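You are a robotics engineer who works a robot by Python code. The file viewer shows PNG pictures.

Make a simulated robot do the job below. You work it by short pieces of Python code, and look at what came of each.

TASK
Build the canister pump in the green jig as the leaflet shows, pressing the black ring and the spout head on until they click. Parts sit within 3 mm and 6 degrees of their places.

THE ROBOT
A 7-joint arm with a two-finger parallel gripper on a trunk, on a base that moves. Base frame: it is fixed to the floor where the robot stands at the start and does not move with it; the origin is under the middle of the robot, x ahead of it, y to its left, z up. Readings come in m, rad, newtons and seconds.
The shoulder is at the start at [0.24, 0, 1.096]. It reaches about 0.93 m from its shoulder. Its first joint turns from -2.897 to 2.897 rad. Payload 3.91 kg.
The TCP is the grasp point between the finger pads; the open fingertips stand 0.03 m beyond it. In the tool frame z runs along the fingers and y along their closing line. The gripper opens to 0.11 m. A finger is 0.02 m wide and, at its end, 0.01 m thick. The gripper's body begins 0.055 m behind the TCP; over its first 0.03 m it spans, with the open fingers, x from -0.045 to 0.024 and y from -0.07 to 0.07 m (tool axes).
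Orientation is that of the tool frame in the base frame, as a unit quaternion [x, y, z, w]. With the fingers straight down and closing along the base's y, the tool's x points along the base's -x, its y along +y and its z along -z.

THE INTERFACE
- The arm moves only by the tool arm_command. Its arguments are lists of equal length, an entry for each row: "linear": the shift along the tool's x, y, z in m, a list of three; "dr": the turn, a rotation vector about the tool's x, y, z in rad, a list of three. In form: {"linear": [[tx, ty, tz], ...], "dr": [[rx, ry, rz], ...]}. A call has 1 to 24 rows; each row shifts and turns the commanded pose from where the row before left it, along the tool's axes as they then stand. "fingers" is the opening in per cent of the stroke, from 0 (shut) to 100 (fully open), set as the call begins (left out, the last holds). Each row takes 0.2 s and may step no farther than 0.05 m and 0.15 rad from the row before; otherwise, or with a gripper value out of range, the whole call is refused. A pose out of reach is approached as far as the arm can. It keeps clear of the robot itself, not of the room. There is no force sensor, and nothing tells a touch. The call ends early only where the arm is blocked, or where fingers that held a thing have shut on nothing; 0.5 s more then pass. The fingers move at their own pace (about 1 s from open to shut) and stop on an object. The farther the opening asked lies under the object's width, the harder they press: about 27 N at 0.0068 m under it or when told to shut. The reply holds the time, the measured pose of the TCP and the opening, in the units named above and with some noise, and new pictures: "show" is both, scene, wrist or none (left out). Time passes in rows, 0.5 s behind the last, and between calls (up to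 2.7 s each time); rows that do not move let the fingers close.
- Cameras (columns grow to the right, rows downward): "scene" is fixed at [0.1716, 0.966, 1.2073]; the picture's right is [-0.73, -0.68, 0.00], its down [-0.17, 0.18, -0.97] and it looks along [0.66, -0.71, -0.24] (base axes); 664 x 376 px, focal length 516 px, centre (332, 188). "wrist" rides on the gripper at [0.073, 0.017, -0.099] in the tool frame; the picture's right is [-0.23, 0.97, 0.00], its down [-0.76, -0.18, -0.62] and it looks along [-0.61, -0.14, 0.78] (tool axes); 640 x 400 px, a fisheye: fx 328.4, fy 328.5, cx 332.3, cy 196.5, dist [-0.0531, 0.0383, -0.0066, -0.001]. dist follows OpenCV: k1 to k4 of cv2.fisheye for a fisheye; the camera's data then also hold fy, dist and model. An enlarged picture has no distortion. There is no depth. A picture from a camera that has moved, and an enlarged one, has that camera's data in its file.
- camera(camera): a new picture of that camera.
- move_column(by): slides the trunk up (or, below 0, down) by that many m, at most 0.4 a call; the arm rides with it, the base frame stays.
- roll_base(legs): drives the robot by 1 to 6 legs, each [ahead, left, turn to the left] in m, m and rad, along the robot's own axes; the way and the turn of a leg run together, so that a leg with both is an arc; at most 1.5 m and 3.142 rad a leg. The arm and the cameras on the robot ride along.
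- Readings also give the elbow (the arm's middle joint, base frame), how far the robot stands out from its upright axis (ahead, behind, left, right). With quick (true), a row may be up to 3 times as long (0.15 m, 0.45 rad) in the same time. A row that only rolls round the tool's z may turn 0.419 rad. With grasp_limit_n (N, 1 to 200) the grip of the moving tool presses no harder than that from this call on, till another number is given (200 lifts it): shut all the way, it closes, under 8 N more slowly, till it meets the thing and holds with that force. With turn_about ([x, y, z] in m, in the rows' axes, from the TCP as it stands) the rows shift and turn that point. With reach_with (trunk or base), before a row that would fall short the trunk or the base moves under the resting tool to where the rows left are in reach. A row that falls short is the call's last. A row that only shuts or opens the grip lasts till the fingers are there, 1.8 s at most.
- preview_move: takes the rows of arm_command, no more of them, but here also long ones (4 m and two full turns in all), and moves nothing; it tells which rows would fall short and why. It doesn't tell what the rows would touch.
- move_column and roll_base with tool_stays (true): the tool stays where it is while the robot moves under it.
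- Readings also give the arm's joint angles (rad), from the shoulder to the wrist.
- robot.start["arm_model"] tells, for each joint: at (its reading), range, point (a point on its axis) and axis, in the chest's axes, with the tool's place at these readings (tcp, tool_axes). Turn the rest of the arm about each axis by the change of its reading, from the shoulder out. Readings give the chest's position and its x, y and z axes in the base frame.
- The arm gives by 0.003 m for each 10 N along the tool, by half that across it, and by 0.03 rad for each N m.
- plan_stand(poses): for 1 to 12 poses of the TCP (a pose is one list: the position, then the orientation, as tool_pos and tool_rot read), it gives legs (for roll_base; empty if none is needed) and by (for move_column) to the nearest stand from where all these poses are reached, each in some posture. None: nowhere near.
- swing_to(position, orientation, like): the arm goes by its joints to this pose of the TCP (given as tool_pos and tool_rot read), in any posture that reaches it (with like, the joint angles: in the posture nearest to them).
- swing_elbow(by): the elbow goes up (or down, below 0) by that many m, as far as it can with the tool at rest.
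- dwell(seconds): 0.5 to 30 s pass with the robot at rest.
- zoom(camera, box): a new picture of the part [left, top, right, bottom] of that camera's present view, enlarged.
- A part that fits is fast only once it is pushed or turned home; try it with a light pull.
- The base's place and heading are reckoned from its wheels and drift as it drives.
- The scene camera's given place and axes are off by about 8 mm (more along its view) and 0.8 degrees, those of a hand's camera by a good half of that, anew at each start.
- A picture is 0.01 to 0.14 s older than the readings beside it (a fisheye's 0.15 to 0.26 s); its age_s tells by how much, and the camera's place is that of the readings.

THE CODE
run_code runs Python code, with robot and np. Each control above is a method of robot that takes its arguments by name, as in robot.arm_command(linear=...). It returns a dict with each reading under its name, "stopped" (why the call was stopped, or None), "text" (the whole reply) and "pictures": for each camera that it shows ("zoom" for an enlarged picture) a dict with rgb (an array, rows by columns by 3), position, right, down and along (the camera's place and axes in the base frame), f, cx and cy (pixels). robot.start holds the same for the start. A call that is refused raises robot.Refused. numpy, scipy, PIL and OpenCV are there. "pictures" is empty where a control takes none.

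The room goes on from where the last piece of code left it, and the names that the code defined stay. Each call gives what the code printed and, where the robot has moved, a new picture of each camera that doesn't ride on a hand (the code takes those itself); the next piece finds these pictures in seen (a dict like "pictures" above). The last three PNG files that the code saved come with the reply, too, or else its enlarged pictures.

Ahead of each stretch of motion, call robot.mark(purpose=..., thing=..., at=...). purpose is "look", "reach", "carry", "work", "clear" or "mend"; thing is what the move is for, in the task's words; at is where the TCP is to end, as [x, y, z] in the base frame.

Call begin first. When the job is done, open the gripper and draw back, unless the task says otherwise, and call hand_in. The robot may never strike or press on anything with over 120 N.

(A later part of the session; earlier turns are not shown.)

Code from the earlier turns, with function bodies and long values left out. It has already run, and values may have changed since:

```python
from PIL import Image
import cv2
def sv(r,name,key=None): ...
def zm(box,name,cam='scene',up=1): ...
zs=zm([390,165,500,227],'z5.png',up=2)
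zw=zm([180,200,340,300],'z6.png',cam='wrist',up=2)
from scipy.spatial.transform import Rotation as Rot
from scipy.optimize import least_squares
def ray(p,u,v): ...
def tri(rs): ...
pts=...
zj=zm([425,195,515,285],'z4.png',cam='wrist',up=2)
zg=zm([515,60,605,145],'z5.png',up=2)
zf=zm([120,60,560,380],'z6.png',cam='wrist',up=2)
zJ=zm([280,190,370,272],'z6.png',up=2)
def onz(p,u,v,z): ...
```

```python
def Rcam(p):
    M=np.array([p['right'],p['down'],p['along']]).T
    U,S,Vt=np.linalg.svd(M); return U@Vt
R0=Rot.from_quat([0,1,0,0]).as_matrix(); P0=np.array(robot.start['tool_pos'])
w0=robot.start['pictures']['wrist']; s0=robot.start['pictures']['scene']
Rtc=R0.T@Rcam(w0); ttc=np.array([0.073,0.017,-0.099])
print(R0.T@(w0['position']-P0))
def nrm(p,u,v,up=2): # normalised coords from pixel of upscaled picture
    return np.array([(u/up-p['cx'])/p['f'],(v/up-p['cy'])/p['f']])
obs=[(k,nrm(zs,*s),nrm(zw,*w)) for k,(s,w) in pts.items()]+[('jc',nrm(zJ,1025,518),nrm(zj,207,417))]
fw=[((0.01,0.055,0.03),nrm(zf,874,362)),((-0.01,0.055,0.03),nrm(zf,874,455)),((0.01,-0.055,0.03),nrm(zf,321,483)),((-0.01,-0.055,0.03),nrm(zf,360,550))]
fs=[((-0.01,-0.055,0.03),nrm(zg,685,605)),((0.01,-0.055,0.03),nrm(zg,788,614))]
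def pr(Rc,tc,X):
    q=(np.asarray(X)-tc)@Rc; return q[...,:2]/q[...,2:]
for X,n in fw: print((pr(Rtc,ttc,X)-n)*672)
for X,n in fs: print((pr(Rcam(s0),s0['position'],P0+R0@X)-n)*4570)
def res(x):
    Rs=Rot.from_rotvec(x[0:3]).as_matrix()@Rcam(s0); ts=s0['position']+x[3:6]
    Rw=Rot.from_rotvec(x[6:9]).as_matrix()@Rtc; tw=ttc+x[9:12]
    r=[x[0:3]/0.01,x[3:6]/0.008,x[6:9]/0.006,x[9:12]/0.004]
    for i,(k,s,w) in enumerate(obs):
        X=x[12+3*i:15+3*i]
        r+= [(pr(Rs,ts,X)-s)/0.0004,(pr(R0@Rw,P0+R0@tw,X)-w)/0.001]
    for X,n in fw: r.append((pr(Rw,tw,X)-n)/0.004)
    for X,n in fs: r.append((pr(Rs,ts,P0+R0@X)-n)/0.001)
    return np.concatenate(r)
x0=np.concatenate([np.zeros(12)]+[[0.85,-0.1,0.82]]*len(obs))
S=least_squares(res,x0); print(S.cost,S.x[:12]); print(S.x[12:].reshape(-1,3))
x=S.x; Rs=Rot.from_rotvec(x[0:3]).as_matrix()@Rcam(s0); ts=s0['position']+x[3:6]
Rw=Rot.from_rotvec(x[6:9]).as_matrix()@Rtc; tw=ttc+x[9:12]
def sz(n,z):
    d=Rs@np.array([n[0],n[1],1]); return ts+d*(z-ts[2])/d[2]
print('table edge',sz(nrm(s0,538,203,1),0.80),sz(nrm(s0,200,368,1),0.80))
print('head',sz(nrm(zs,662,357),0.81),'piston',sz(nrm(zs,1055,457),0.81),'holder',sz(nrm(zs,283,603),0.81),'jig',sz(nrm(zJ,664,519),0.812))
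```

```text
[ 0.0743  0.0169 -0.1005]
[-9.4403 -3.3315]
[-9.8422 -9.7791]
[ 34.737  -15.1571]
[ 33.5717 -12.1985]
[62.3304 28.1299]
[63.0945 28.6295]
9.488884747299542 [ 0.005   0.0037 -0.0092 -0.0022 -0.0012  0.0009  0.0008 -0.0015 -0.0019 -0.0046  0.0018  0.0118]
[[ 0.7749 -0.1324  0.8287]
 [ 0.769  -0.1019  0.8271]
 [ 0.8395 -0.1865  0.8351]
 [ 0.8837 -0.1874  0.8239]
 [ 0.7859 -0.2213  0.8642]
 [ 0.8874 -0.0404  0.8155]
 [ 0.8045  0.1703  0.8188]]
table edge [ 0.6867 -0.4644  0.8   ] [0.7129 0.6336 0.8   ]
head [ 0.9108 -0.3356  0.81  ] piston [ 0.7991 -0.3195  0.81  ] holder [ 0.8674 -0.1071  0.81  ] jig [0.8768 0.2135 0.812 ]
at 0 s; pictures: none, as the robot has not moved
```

```python
AM=robot.start['arm_model']; qa=np.array(AM['at']); rng=np.array(AM['range']); PT=np.array(AM['point']); AX=np.array(AM['axis']); AX/=np.linalg.norm(AX,axis=1)[:,None]
def fk(q):
    R=np.eye(3);t=np.zeros(3);el=None
    for i in range(7):
        if i==3: el=R@PT[3]+t
        Ri=Rot.from_rotvec(AX[i]*(q[i]-qa[i])).as_matrix()
        t=t+R@(PT[i]-Ri@PT[i]);R=R@Ri
    return R@np.array(AM['tcp'])+t,R@np.array(AM['tool_axes']).T,el
def Ryaw(deg): return Rot.from_euler('z',deg,degrees=True).as_matrix()@R0
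def ik(p,R,q0):
    def f(q):
        a,b,_=fk(q); return np.concatenate([(a-p)*100,Rot.from_matrix(b@R.T).as_rotvec()*30,(q-q0)*0.05])
    S=least_squares(f,q0,bounds=(rng[:,0],rng[:,1])); return S.x,np.linalg.norm(S.fun[:6])
for st in [(0.2,-0.05),(0.24,-0.05),(0.24,0.0)]:
    ch=np.array([0.1384+st[0],st[1],1.0955]); print(st)
    for p,yw in [((0.87,-0.1,0.92),0),((0.87,-0.1,1.08),0),((0.87,0.22,1.08),0),((0.87,0.22,0.95),0),((0.87,0.22,0.95),-60),((0.87,0.22,0.95),90),((0.9,-0.33,0.84),-75),((0.78,-0.14,0.84),-60)]:
        q,e=ik(np.array(p)-ch,Ryaw(yw),qa); print('  ',p,yw,q.round(2),round(e,3),(fk(q)[2]+ch).round(2))
```

```text
(0.2, -0.05)
   (0.87, -0.1, 0.92) 0 [ 1.14  1.6  -1.51  2.05 -1.52  1.62 -2.23] 0.0 [ 0.62 -0.36  1.11]
   (0.87, -0.1, 1.08) 0 [ 1.08  1.73 -1.18  1.91 -1.28  1.88 -2.24] 0.0 [ 0.63 -0.35  1.17]
   (0.87, 0.22, 1.08) 0 [ 0.3   1.86 -1.34  1.64 -1.27  1.77 -1.74] 0.0 [ 0.78 -0.12  1.2 ]
   (0.87, 0.22, 0.95) 0 [ 0.33  1.66 -1.5   1.76 -1.47  1.63 -1.7 ] 0.0 [ 0.79 -0.13  1.13]
   (0.87, 0.22, 0.95) -60 [ 0.33  1.7  -1.52  1.76 -1.44  1.59 -0.66] 0.0 [ 0.79 -0.13  1.14]
   (0.87, 0.22, 0.95) 90 [ 0.31  1.59 -1.43  1.89 -1.57  1.71 -3.  ] 5.731 [ 0.79 -0.13  1.11]
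   (0.9, -0.33, 0.84) -75 [ 1.37  1.52 -1.65  1.64 -1.63  1.5  -1.55] 0.0 [ 0.55 -0.39  1.07]
   (0.78, -0.14, 0.84) -60 [ 1.41  1.51 -1.7   2.31 -1.7   1.51 -1.2 ] 0.0 [ 0.53 -0.4   1.07]
(0.24, -0.05)
   (0.87, -0.1, 0.92) 0 [ 1.22  1.59 -1.5   2.18 -1.51  1.62 -2.18] 0.0 [ 0.64 -0.38  1.11]
   (0.87, -0.1, 1.08) 0 [ 1.15  1.71 -1.13  2.04 -1.24  1.9  -2.17] 0.0 [ 0.65 -0.36  1.16]
   (0.87, 0.22, 1.08) 0 [ 0.33  1.87 -1.32  1.76 -1.22  1.75 -1.64] 0.0 [ 0.81 -0.13  1.21]
   (0.87, 0.22, 0.95) 0 [ 0.35  1.67 -1.49  1.89 -1.45  1.62 -1.59] 0.0 [ 0.83 -0.14  1.13]
   (0.87, 0.22, 0.95) -60 [ 0.35  1.71 -1.52  1.89 -1.42  1.57 -0.55] 0.0 [ 0.82 -0.14  1.15]
   (0.87, 0.22, 0.95) 90 [ 0.31  1.53 -1.38  1.95 -1.57  1.77 -3.  ] 3.317 [ 0.83 -0.13  1.09]
   (0.9, -0.33, 0.84) -75 [ 1.48  1.52 -1.66  1.78 -1.64  1.5  -1.53] 0.0 [ 0.55 -0.4   1.07]
   (0.78, -0.14, 0.84) -60 [ 1.51  1.52 -1.72  2.42 -1.72  1.51 -1.17] 0.0 [ 0.54 -0.41  1.07]
(0.24, 0.0)
   (0.87, -0.1, 0.92) 0 [ 1.32  1.59 -1.5   2.15 -1.52  1.62 -2.32] 0.0 [ 0.6  -0.34  1.1 ]
   (0.87, -0.1, 1.08) 0 [ 1.24  1.68 -1.12  2.01 -1.27  1.93 -2.3 ] 0.0 [ 0.62 -0.33  1.15]
   (0.87, 0.22, 1.08) 0 [ 0.48  1.86 -1.29  1.86 -1.2   1.75 -1.68] 0.0 [ 0.8  -0.13  1.21]
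   (0.87, 0.22, 0.95) 0 [ 0.49  1.67 -1.48  1.98 -1.45  1.62 -1.64] 0.0 [ 0.81 -0.14  1.13]
   (0.87, 0.22, 0.95) -60 [ 0.49  1.72 -1.51  1.98 -1.41  1.57 -0.6 ] 0.0 [ 0.81 -0.14  1.15]
   (0.87, 0.22, 0.95) 90 [ 0.43  1.5  -1.36  2.06 -1.57  1.81 -3.  ] 4.185 [ 0.82 -0.12  1.08]
   (0.9, -0.33, 0.84) -75 [ 1.5   1.52 -1.65  1.66 -1.63  1.49 -1.66] 0.0 [ 0.54 -0.36  1.07]
   (0.78, -0.14, 0.84) -60 [ 1.62  1.54 -1.72  2.37 -1.7   1.49 -1.34] 0.0 [ 0.5  -0.36  1.08]
at 0 s; pictures: none, as the robot has not moved
```

```python
robot.mark(purpose='reach',thing='pump body',at=[0.68,0.007,1.108])
r=robot.roll_base(legs=[[0.2,-0.05,0.0]])
print(r['text'])
LOG=[r]
w=robot.camera(camera='wrist')['pictures']['wrist']; print({a:b for a,b in w.items() if a!='rgb'})
Image.fromarray(w['rgb']).save('w.png')
Rt=Rot.from_quat(r['tool_rot']).as_matrix(); print(Rt.T@(w['position']-np.array(r['tool_pos'])), Rot.from_matrix(Rt.T@Rcam(w)@Rtc.T).as_rotvec())
print({a:b for a,b in r['pictures']['scene'].items() if a!='rgb'})
```

```text
time: 1.9
tool_pos: [0.6774, 0.0055, 1.1094]
tool_rot: [0.002, 1.0, 0.0, 0.0]
gripper_width: 0.1098
joint angles: [1.056, 1.82, -0.878, 2.395, -0.874, 1.812, -1.625]
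elbow: [0.6296, -0.3355, 1.2082]
trunk travel left (down, up): [-0.611, 0.072]
robot x, y, heading: [0.1989, -0.0506, -0.002]
stands out: [0.53, 0.34, 0.34, 0.353]
chest position: [0.3391, -0.0499, 1.0966]
chest axes: [[1.0, -0.003, -0.0002], [0.003, 1.0, 0.0001], [0.0002, -0.0001, 1.0]]
{'position': array([0.6045, 0.0224, 1.2086]), 'right': array([0.23  , 0.9732, 0.0004]), 'down': array([ 0.762 , -0.1803,  0.622 ]), 'along': array([ 0.6054, -0.1428, -0.783 ]), 'f': 328.4, 'cx': 332.3, 'cy': 196.5, 'fy': 328.5, 'dist': array([-0.0531,  0.0383, -0.0066, -0.001 ]), 'model': 'fisheye', 'age_s': 0.199}
[ 0.073   0.0166 -0.0992] [-0.0006  0.0008 -0.0027]
{'position': array([0.1716, 0.966 , 1.2073]), 'right': array([-0.7318, -0.6815,  0.    ]), 'down': array([-0.167 ,  0.1793, -0.9695]), 'along': array([ 0.6607, -0.7095, -0.245 ]), 'f': 516.5, 'cx': 332.0, 'cy': 188.0, 'age_s': 0.108}
at 2 s; pictures: scene, w.png
```

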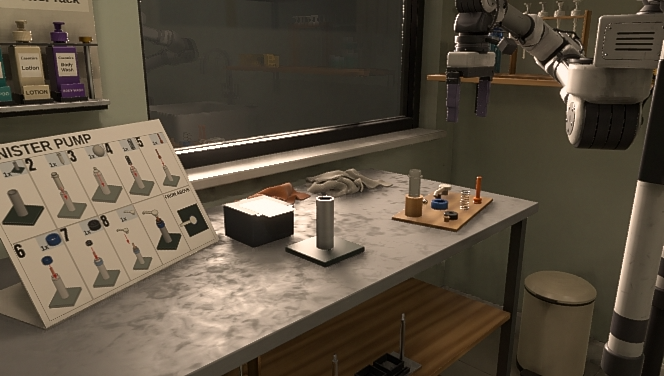

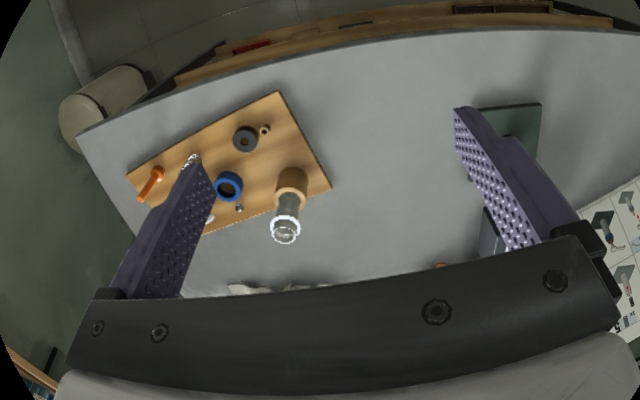

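```python
IM={}
def toolpose(w=None):
    w=w or robot.camera(camera='wrist')['pictures']['wrist']
    R=Rcam(w)@Rtc.T; return np.array(w['position'])-R@ttc,R
def snap(name,cam,box,save=True,up=2):
    p=dict(list(robot.zoom(camera=cam,box=[float(b) for b in box])['pictures'].values())[0])
    p['cam']=cam; p['P'],p['R']=toolpose(p if cam=='wrist' else None); p['name']=name; p['stop']=len(LOG)
    IM[name]=p
    if save:
        im=Image.fromarray(p['rgb']); im.resize((im.width*up,im.height*up),Image.LANCZOS).save(name+'.png')
    return p
print(toolpose())
snap('A_tray','wrist',[185,85,345,250])
snap('A_fing','scene',[440,70,500,132])
snap('A_jig','wrist',[445,90,555,200])
snap('A_pist','wrist',[115,140,215,215],save=False)
```

```text
(array([0.6774, 0.0054, 1.1095]), array([[-1.    ,  0.0013, -0.0008],
       [ 0.0013,  1.    ,  0.0006],
       [ 0.0008,  0.0006, -1.    ]]))
at 2 s; pictures: A_tray.png, A_fing.png, A_jig.png
```

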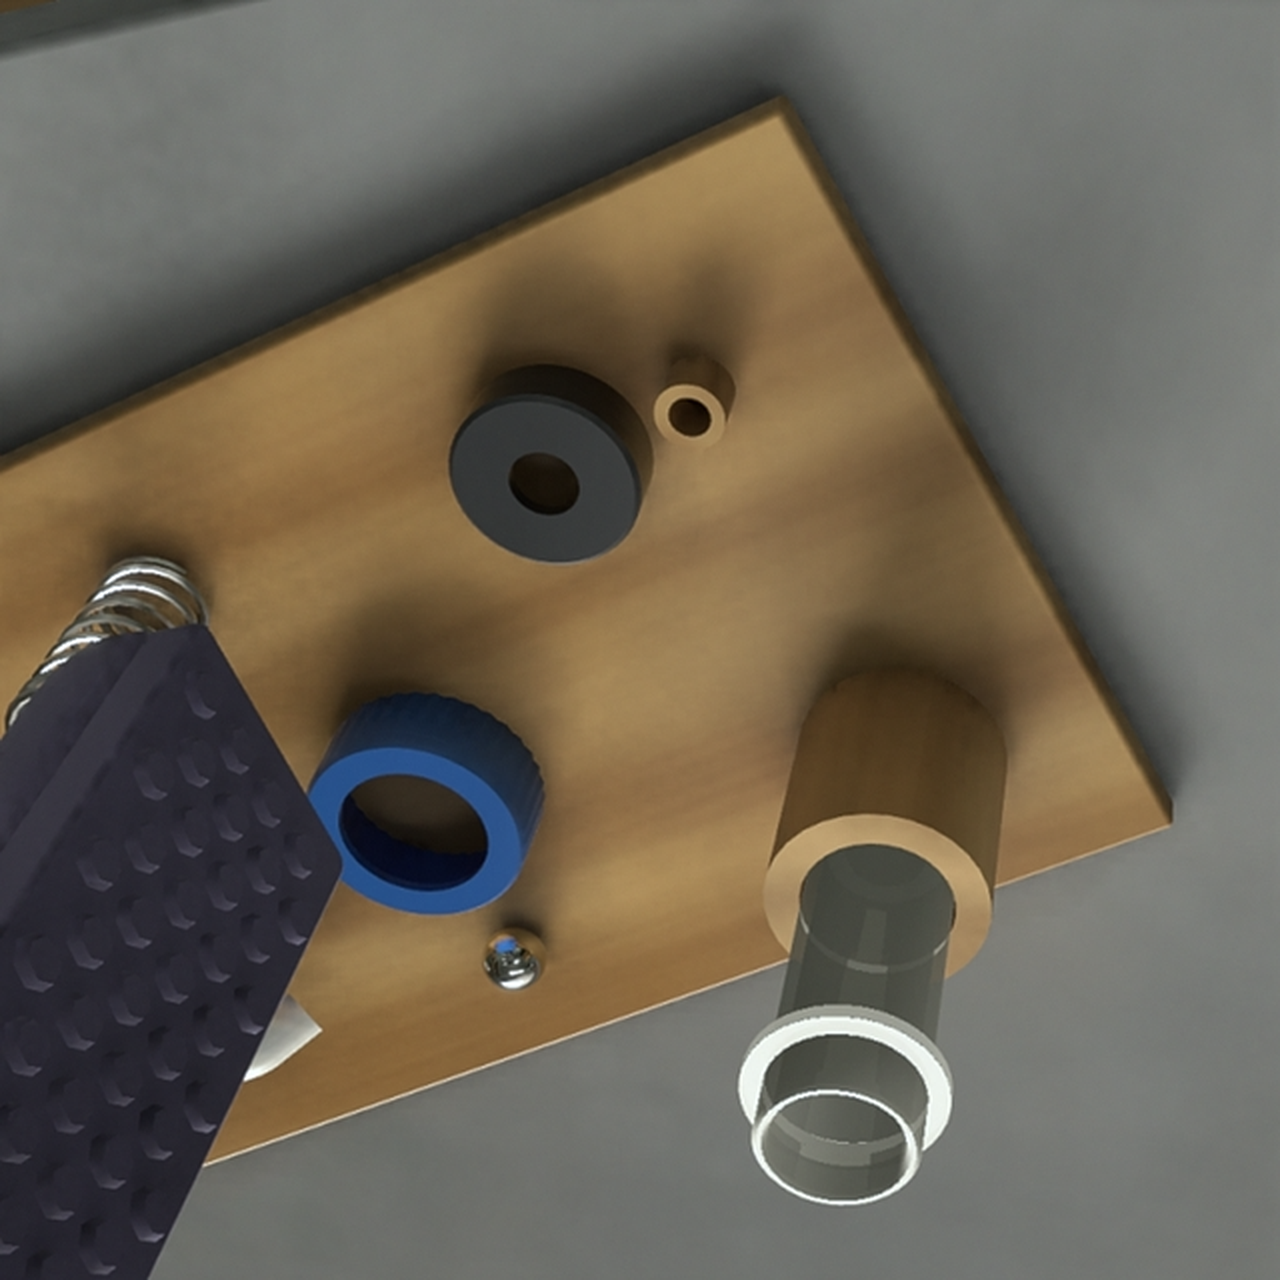

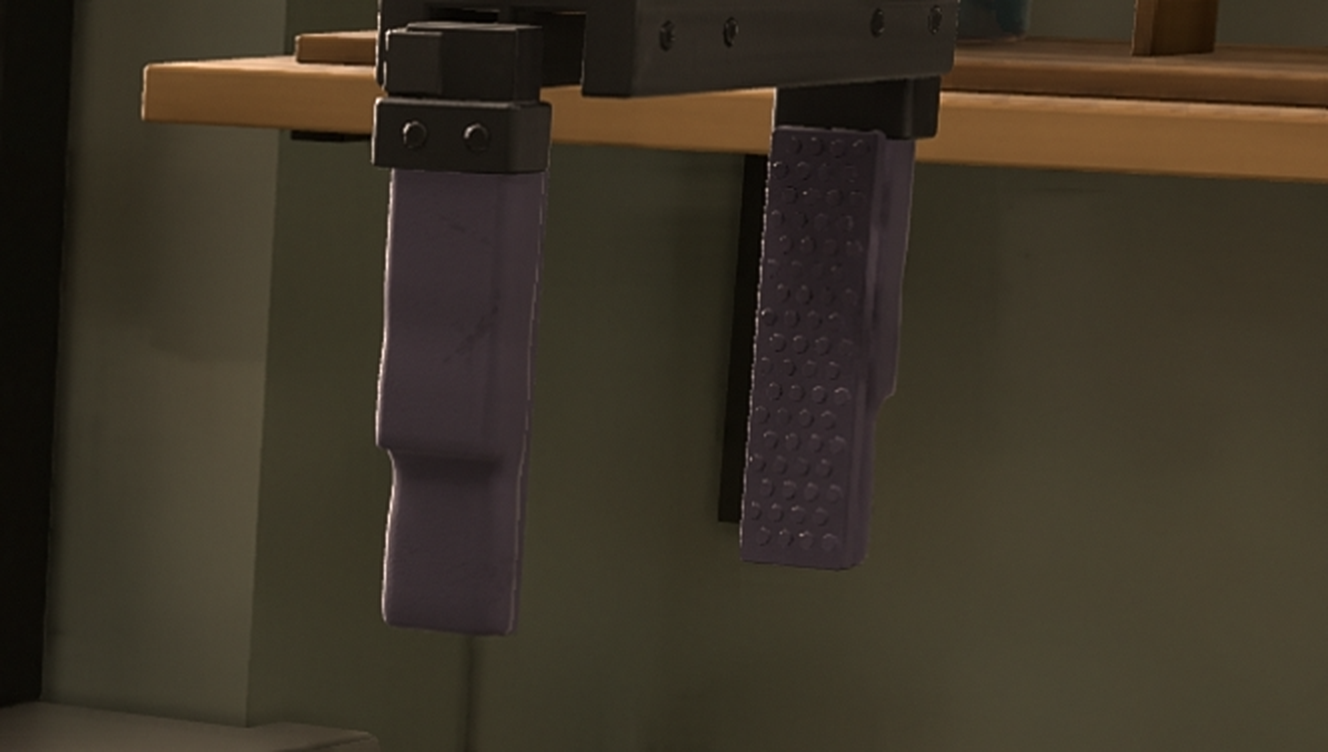

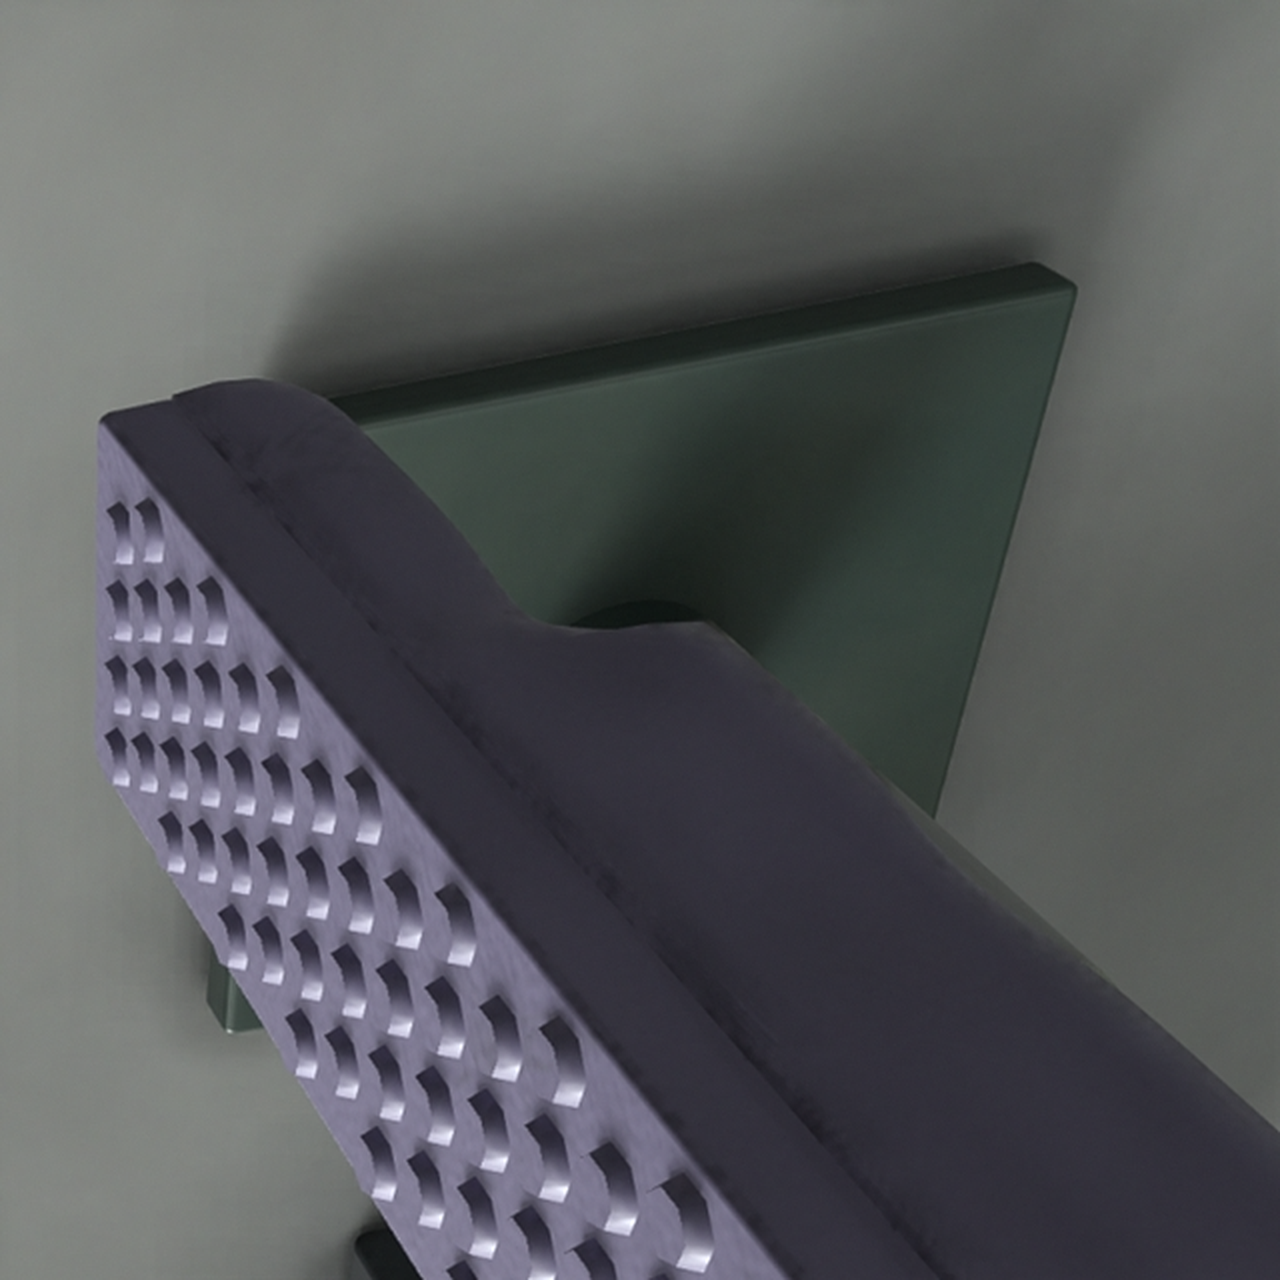

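```python
from scipy.ndimage import map_coordinates, gaussian_filter
from PIL import ImageDraw
Pst,Rst=toolpose(w0)
for n,p,c in [('S_tray',zs,'scene'),('S_jig',zJ,'scene'),('O_fing',zg,'scene'),('O_tray',zw,'wrist'),('O_jig',zj,'wrist'),('O_all',zf,'wrist')]:
    q=dict(p); q.update(cam=c,P=Pst,R=Rst,name=n,stop=0); IM[n]=q
Rs0=Rcam(s0); ts0=np.array(s0['position'])
V={}; PRI={}; OBS={}
def var(n,v,sig=None):
    V[n]=np.array(v,float)
    if sig is not None: PRI[n]=(np.array(v,float),np.array(sig,float))
    else: PRI.pop(n,None)
var('sr',[0,0,0],0.01);var('st',[0,0,0],0.01);var('wr',[0,0,0],0.007);var('wt',[0,0,0],0.006);var('b0',[0,0,0],[0.005,0.005,0.005])
def rv(v): return cv2.Rodrigues(np.asarray(v,float))[0]
def tp(p,V):
    P,R=p['P'],p['R']
    if p['stop']==0:
        b=V['b0'];Z=rv([0,0,b[2]]); P=Z@P+[b[0],b[1],0]; R=Z@R
    k='e%d'%p['stop']
    if k in V: P=P+V[k][:3]; R=rv(V[k][3:])@R
    return P,R
def cp(p,V,frame='w'):
    if p['cam']=='scene':
        R,t=rv(V['sr'])@Rs0,ts0+V['st']
        if frame=='w': return R,t
        P,Q=tp(p,V); return Q.T@R,Q.T@(t-P)
    R,t=rv(V['wr'])@Rtc,ttc+V['wt']
    if frame!='w': return R,t
    P,Q=tp(p,V); return Q@R,P+Q@t
def fl(p,V): return p['f']*(1+V.get('f'+p['cam'],[0])[0])
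def proj(p,X,V=V,frame='w'):
    R,t=cp(p,V,frame); return pr(R,t,X)*fl(p,V)+[p['cx'],p['cy']]
def rays(p,uv,V=V,frame='w'):
    R,t=cp(p,V,frame); uv=np.atleast_2d(uv); n=(uv-[p['cx'],p['cy']])/fl(p,V)
    return t,np.c_[n,np.ones(len(n))]@R.T
def back(p,uv,z,V=V,frame='w'):
    t,d=rays(p,uv,V,frame); return t+d*((z-t[2])/d[:,2])[:,None]
def pobs(im,name,uv,sig=1.0,frame='w',fn=None):
    p=IM[im]; uv=np.array(uv)/2
    OBS[(im,name)]=lambda V:(proj(p,fn(V) if fn else V[name][:3],V,frame)-uv)/sig
def solve(names=None,keys=None,show=True,loss='soft_l1'):
    names=names or list(V); keys=keys or list(OBS); idx=np.cumsum([0]+[len(V[n]) for n in names])
    def un(x):
        W=dict(V)
        for i,n in enumerate(names): W[n]=x[idx[i]:idx[i+1]]
        return W
    def f(x):
        W=un(x); return np.concatenate([np.ravel(OBS[k](W)) for k in keys]+[(W[n]-PRI[n][0])/PRI[n][1] for n in names if n in PRI])
    S=least_squares(f,np.concatenate([V[n] for n in names]),loss=loss,f_scale=2.0,x_scale=1e-3,max_nfev=40)
    V.update({n:v.copy() for n,v in un(S.x).items()})
    sd=np.sqrt(np.diag(np.linalg.pinv(S.jac.T@S.jac)))
    if show:
        print('cost',round(S.cost,1))
        for i,n in enumerate(names):
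            if show is True or n in show: print(' ',n,(V[n]*1000).round(2),'+-',(sd[idx[i]:idx[i+1]]*1000).round(2))
    return S
def rep(th=1.5):
    for k in OBS:
        r=np.ravel(OBS[k](V))
        if np.sqrt(np.mean(r**2))>th: print(k,round(np.sqrt(np.mean(r**2)),2),r.round(1) if len(r)<4 else '')
for i,(k,(s,w)) in enumerate(pts.items()):
    var(k,S.x[12+3*i:15+3*i]); pobs('S_tray',k,s); pobs('O_tray',k,w)
var('jc',[0.81,0.16,0.812]); pobs('S_jig','jc',(1025,518),2); pobs('O_jig','jc',(207,417),2)
var('jc2',[0.81,0.28,0.812]); pobs('S_jig','jc2',(667,660),2); pobs('A_jig','jc2',(1074,289),2)
var('body',[0.86,-0.1,0.92]); pobs('S_tray','body',(307,70)); pobs('A_tray','body',(836,1147))
for k,uv in dict(black=(544,483),tube=(690,417),blue=(413,831),ball=(514,959),corner=(1170,822)).items(): pobs('A_tray',k,uv)
var('fg',[0.01,0.0555,0.03],[0.0007,0.0007,0.0015])
for sx,sy,uv in [(1,1,(874,362)),(-1,1,(874,455)),(1,-1,(321,483)),(-1,-1,(360,550))]:
    pobs('O_all','f%d%d'%(sx,sy),uv,1.0,'t',lambda V,s=np.array([sx,sy,1]):V['fg']*s)
for im,sx,sy,uv in [('O_fing',-1,-1,(685,605)),('O_fing',1,-1,(788,614)),('A_fing',-1,-1,(740,561)),('A_fing',1,-1,(845,570)),('A_fing',1,1,(517,635))]:
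    pobs(im,'f%d%d'%(sx,sy),uv,1.5,'t',lambda V,s=np.array([sx,sy,1]):V['fg']*s)
solve(); rep()
```

```text
cost 10.0
  sr [ 7.44 15.19 -5.12] +- [4.   2.57 3.81]
  st [-3.16 -0.78  9.08] +- [5.91 7.37 4.34]
  wr [ 0.64  9.35 -0.55] +- [4.17 3.18 3.4 ]
  wt [-5.05  2.2   9.22] +- [0.7  0.77 1.94]
  b0 [ 3.91 -0.97  0.45] +- [1.72 2.44 2.53]
  black [ 777.72 -135.41  824.68] +- [1.62 1.8  2.87]
  tube [ 771.79 -104.75  823.19] +- [1.53 1.59 2.83]
  blue [ 843.55 -190.59  829.95] +- [2.27 2.41 2.99]
  ball [ 888.21 -191.18  818.24] +- [2.69 2.57 3.12]
  spring [ 790.25 -226.1   859.61] +- [2.09 2.79 2.86]
  corner [890.78 -42.81 810.22] +- [2.38 1.61 2.96]
  jc [806.08 170.14 815.92] +- [1.75 1.77 2.98]
  jc2 [807.88 286.91 815.96] +- [1.94 2.55 3.04]
  body [860.87 -93.76 925.79] +- [1.95 1.43 2.25]
  fg [ 9.76 55.94 29.73] +- [0.2  0.54 1.48]
at 2 s; pictures: none, as the robot has not moved
```

```python
Pc,Rc=toolpose()
def curve(wp,rad):
    wp=[np.array(w,float) for w in wp]; out=[wp[0]]
    rad=np.broadcast_to(rad,(max(len(wp)-2,1),))
    for i in range(1,len(wp)-1):
        a,b,c=wp[i-1],wp[i],wp[i+1]; la=np.linalg.norm(b-a); lc=np.linalg.norm(c-b)
        ra=min(rad[i-1],la*(0.5 if i>1 else 1)); rc=min(rad[i-1],lc*(0.5 if i<len(wp)-2 else 1))
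        p0=b+(a-b)/la*ra; p2=b+(c-b)/lc*rc
        out+=[(1-t)**2*p0+2*t*(1-t)*b+t*t*p2 for t in np.linspace(0,1,20)]
    out.append(wp[-1]); return np.array(out)
def plan(wp,R=None,step=0.045,rad=0.04,turn=(0,1),n=None):
    C=curve([Pc]+list(wp),rad); s=np.r_[0,np.cumsum(np.linalg.norm(np.diff(C,axis=0),axis=1))]; L=s[-1]
    R=Rc if R is None else R; w=Rot.from_matrix(Rc.T@R).as_rotvec()
    for N in ([n] if n else range(1,200)):
        t=(np.arange(N)+0.5); ramp=min(3.0,N/2); v=np.minimum(1,np.minimum(t,N-t)/ramp); u=np.cumsum(v)/v.sum()
        Ps=np.array([np.interp(u*L,s,C[:,k]) for k in range(3)]).T
        a=np.clip((u-turn[0])/(turn[1]-turn[0]),0,1)
        if n or (np.max(np.diff(np.r_[0,u]))*L<=step and np.max(np.diff(np.r_[0,a]))*np.linalg.norm(w)<=0.145): break
    return Ps,[Rc@rv(w*k) for k in a]
def rows(Ps,Rs_,P,R):
    lin=[];dr=[]
    for p,r in zip(Ps,Rs_):
        lin.append((R.T@(p-P)).tolist()); dr.append(Rot.from_matrix(R.T@r).as_rotvec().tolist()); P,R=p,r
    return lin,dr
def run(Ps,Rs_,quiet=False,**kw):
    global Pc,Rc
    for i in range(0,len(Ps),24):
        lin,dr=rows(Ps[i:i+24],Rs_[i:i+24],Pc,Rc)
        r=robot.arm_command(linear=lin,dr=dr,**kw); Pc,Rc=np.array(Ps[i:i+24][-1]),Rs_[i:i+24][-1]
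        P,R=toolpose(); r['P'],r['R'],r['Pc'],r['Rc']=P,R,Pc.copy(),Rc.copy(); LOG.append(r)
        if not quiet or r['stopped']: print('#%d t'%len(LOG),r['time'],'rows',len(lin),'stop',r['stopped'],'P',(P*1000).round(2),'err',((P-Pc)*1000).round(2),'rerr',(Rot.from_matrix(R@Rc.T).as_rotvec()*1000).round(1),'read-P',((np.array(r['tool_pos'])-P)*1000).round(1),'w',r['gripper_width'])
        if r['stopped']: print(r['text']); break
    return r
def go(wp,R=None,step=0.045,rad=0.04,turn=(0,1),n=None,**kw):
    return run(*plan(wp,R,step,rad,turn,n),**kw)
def prev(wp,R=None,step=0.045,rad=0.04,turn=(0,1),n=None):
    Ps,Rs_=plan(wp,R,step,rad,turn,n); k=np.unique(np.linspace(0,len(Ps)-1,min(24,len(Ps))).round().astype(int))
    lin,dr=rows(Ps[k],[Rs_[i] for i in k],Pc,Rc); print(len(Ps),robot.preview_move(linear=lin,dr=dr)['text'])
def grip(f,**kw): return run([Pc.copy()],[Rc],fingers=f,**kw)
def pix(cam,X):
    P,R=toolpose(); p=dict(cam=cam,P=P,R=R,stop=-1); Q,t=cp(p,V); q=(np.atleast_2d(X)-t)@Q
    if cam=='scene': return q[:,:2]/q[:,2:]*516.5+[332,188]
    rr=np.linalg.norm(q[:,:2],axis=1); th=np.arctan2(rr,q[:,2]); k=w0['dist']; td=th*(1+k[0]*th**2+k[1]*th**4+k[2]*th**6+k[3]*th**8)
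    return q[:,:2]/rr[:,None]*td[:,None]*328.4+[332.3,196.5]
def look(name,cam,X,r,save=True,up=2):
    X=np.atleast_2d(X); D=np.vstack([np.eye(3),-np.eye(3)])*r
    uv=pix(cam,(X[:,None,:]+D[None]).reshape(-1,3)); lo=uv.min(0);hi=uv.max(0); c=(lo+hi)/2
    h=np.maximum((hi-lo)/2,[55,31] if cam=='scene' else [40,40]); W=[664,376] if cam=='scene' else [640,400]
    return snap(name,cam,np.r_[np.clip(c-h,0,W),np.clip(c+h,0,W)].round(),save,up)
tgt=[0.861,-0.094,0.985]
prev([[0.80,-0.07,1.05],tgt],Ryaw(0),rad=0.1)
robot.mark(purpose='reach',thing='pump body',at=[0.861,-0.094,0.945])
r=go([[0.80,-0.07,1.05],tgt],Ryaw(0),rad=0.1,fingers=50); print(r['text'])
Image.fromarray(robot.camera(camera='wrist')['pictures']['wrist']['rgb']).resize((1280,800)).save('w.png')
look('B_body','wrist',V['body'],0.04); look('B_fing','scene',[[0.861,-0.094,0.97]],0.05);
```

```text
9 every row is in reach
#2 t 4.2 rows 9 stop None P [861.24 -94.82 986.59] err [ 0.24 -0.82  1.59] rerr [-2.1  0.6 -0.2] read-P [-0.2  0.9 -0.6] w 0.0545
time: 4.2
tool_pos: [0.861, -0.0939, 0.986]
tool_rot: [0.001, 1.0, 0.0, -0.001]
gripper_width: 0.0545
joint angles: [1.145, 1.742, -1.415, 2.047, -1.346, 1.63, -2.22]
elbow: [0.6188, -0.3594, 1.1616]
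joints allow a turn about the tool's z of: [5.236, -0.698]
trunk travel left (down, up): [-0.611, 0.072]
robot x, y, heading: [0.1994, -0.0507, -0.002]
stands out: [0.713, 0.34, 0.34, 0.377]
chest position: [0.3395, -0.0498, 1.0966]
chest axes: [[1.0, -0.003, 0.0001], [0.003, 1.0, 0.0], [-0.0001, 0.0, 1.0]]
at 4 s; pictures: scene, w.png, B_body.png, B_fing.png
```

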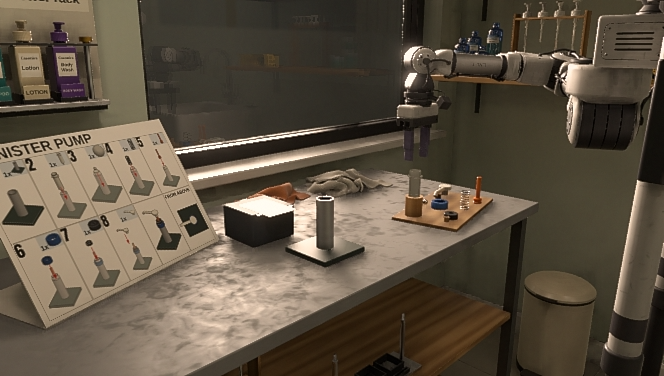

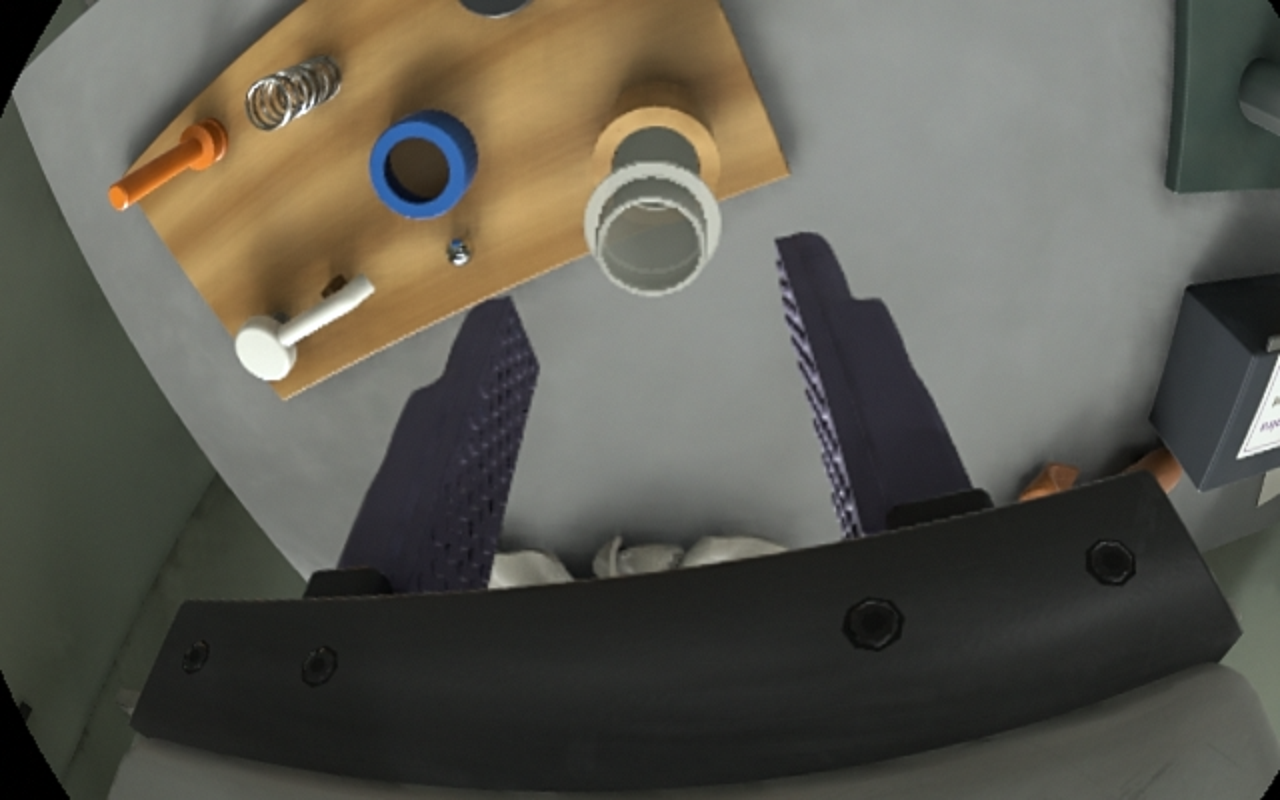

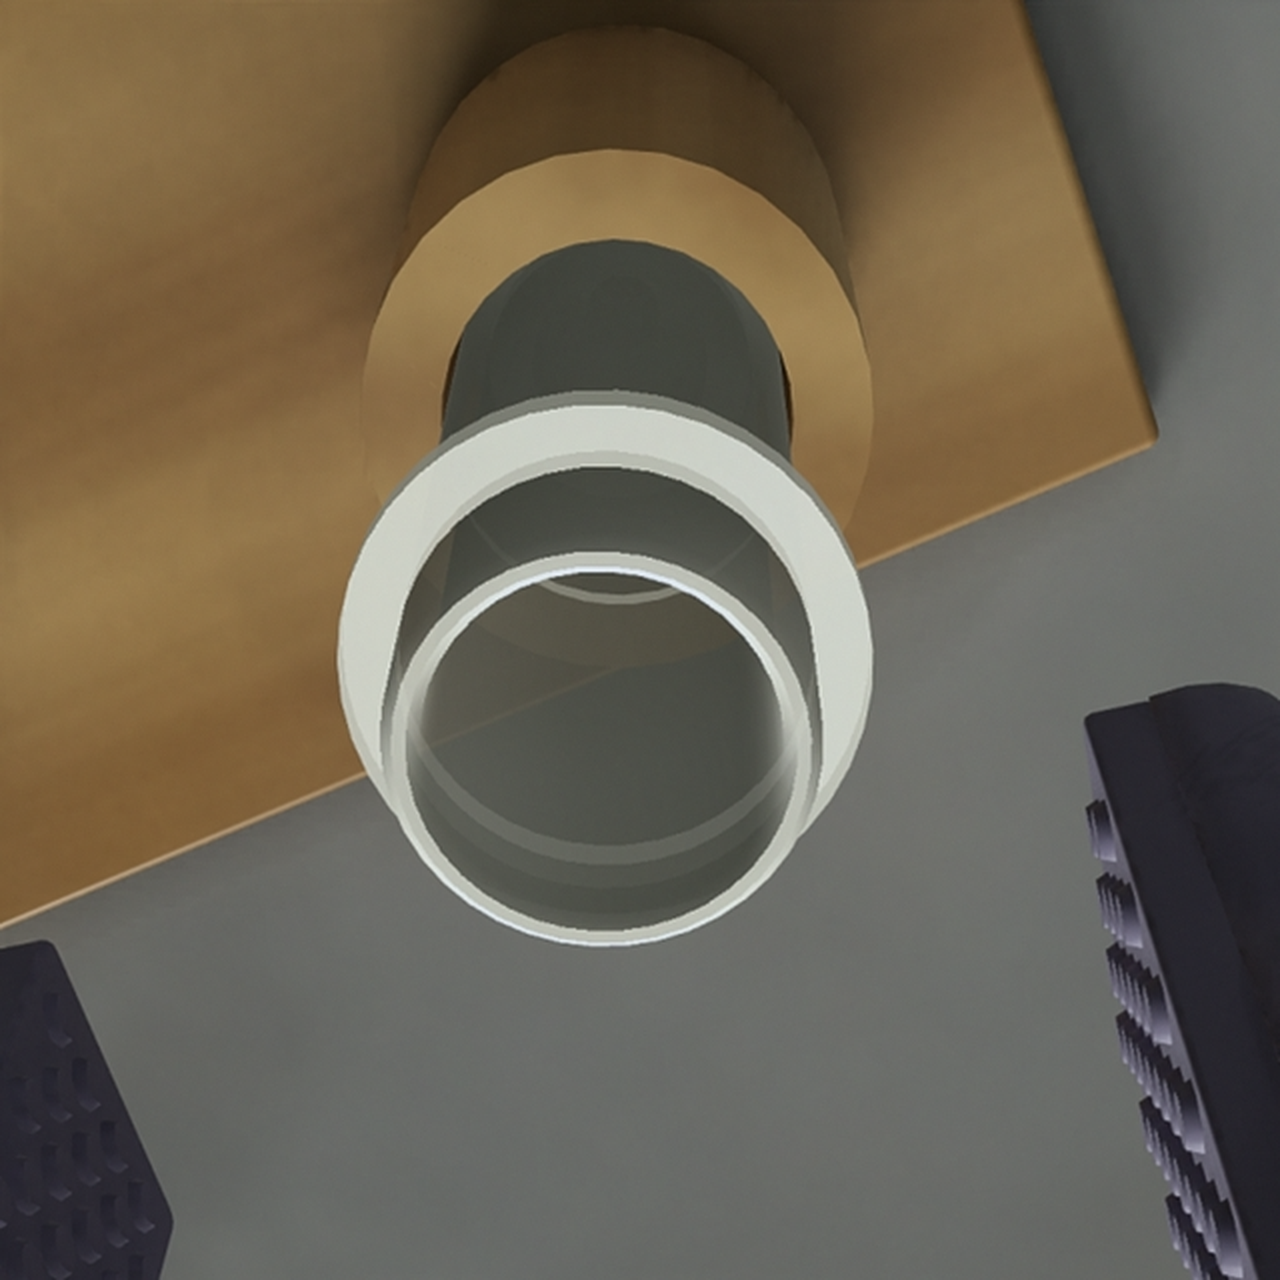

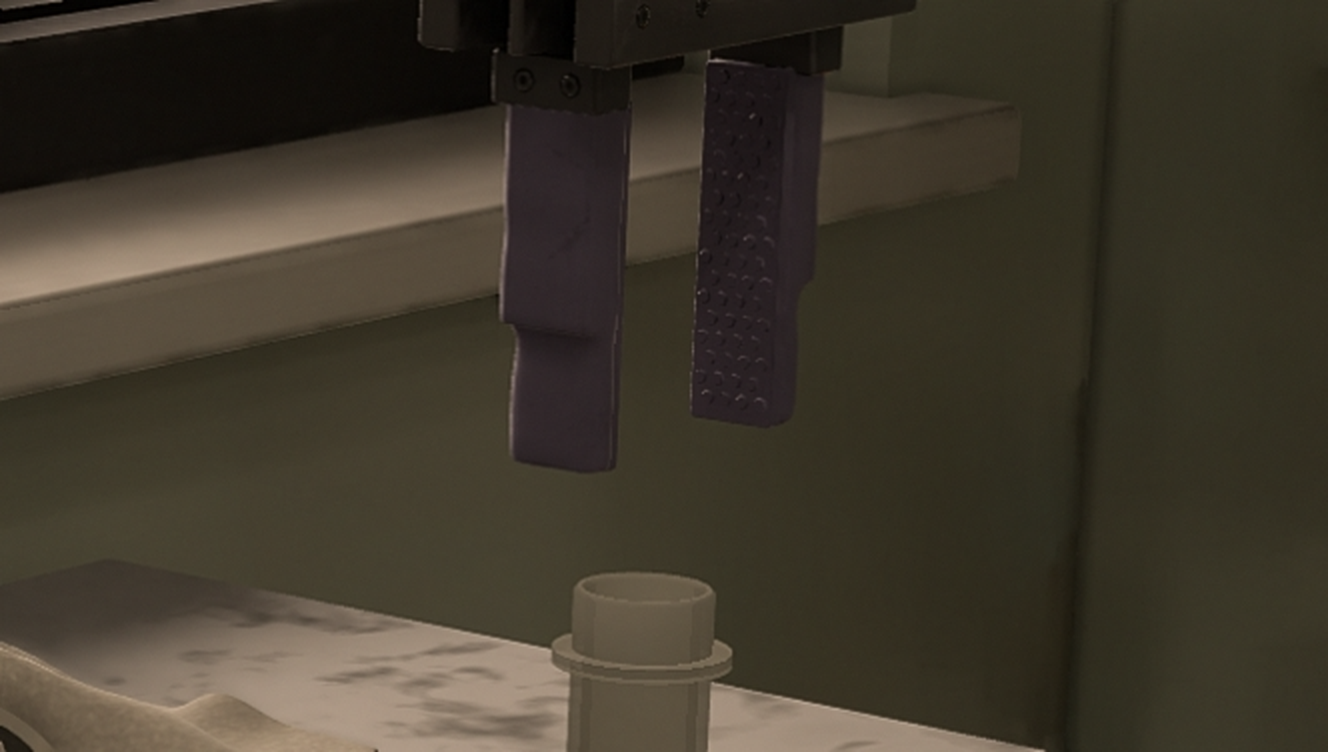

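```python
def st():
    P,R=toolpose(); print('P',(P*1000).round(2),'err',((P-Pc)*1000).round(2),'rerr',(Rot.from_matrix(R@Rc.T).as_rotvec()*1000).round(1)); return P,R
st();st()
look('B_body','wrist',V['body'],0.04,save=False); look('B_fing','scene',[[0.861,-0.094,0.97]],0.05,save=False)
snap('B_blue','wrist',[170,45,265,140]); snap('B_pist','wrist',[45,15,180,115]); snap('B_head','wrist',[110,120,200,210])
snap('B_tips','wrist',[225,100,425,200],save=False); snap('B_jig','wrist',[560,20,640,110],save=False)
```

```text
P [861.24 -94.82 986.59] err [ 0.24 -0.82  1.59] rerr [-2.1  0.6 -0.2]
P [861.24 -94.82 986.59] err [ 0.24 -0.82  1.59] rerr [-2.1  0.6 -0.2]
at 4 s; pictures: B_blue.png, B_pist.png, B_head.png
```

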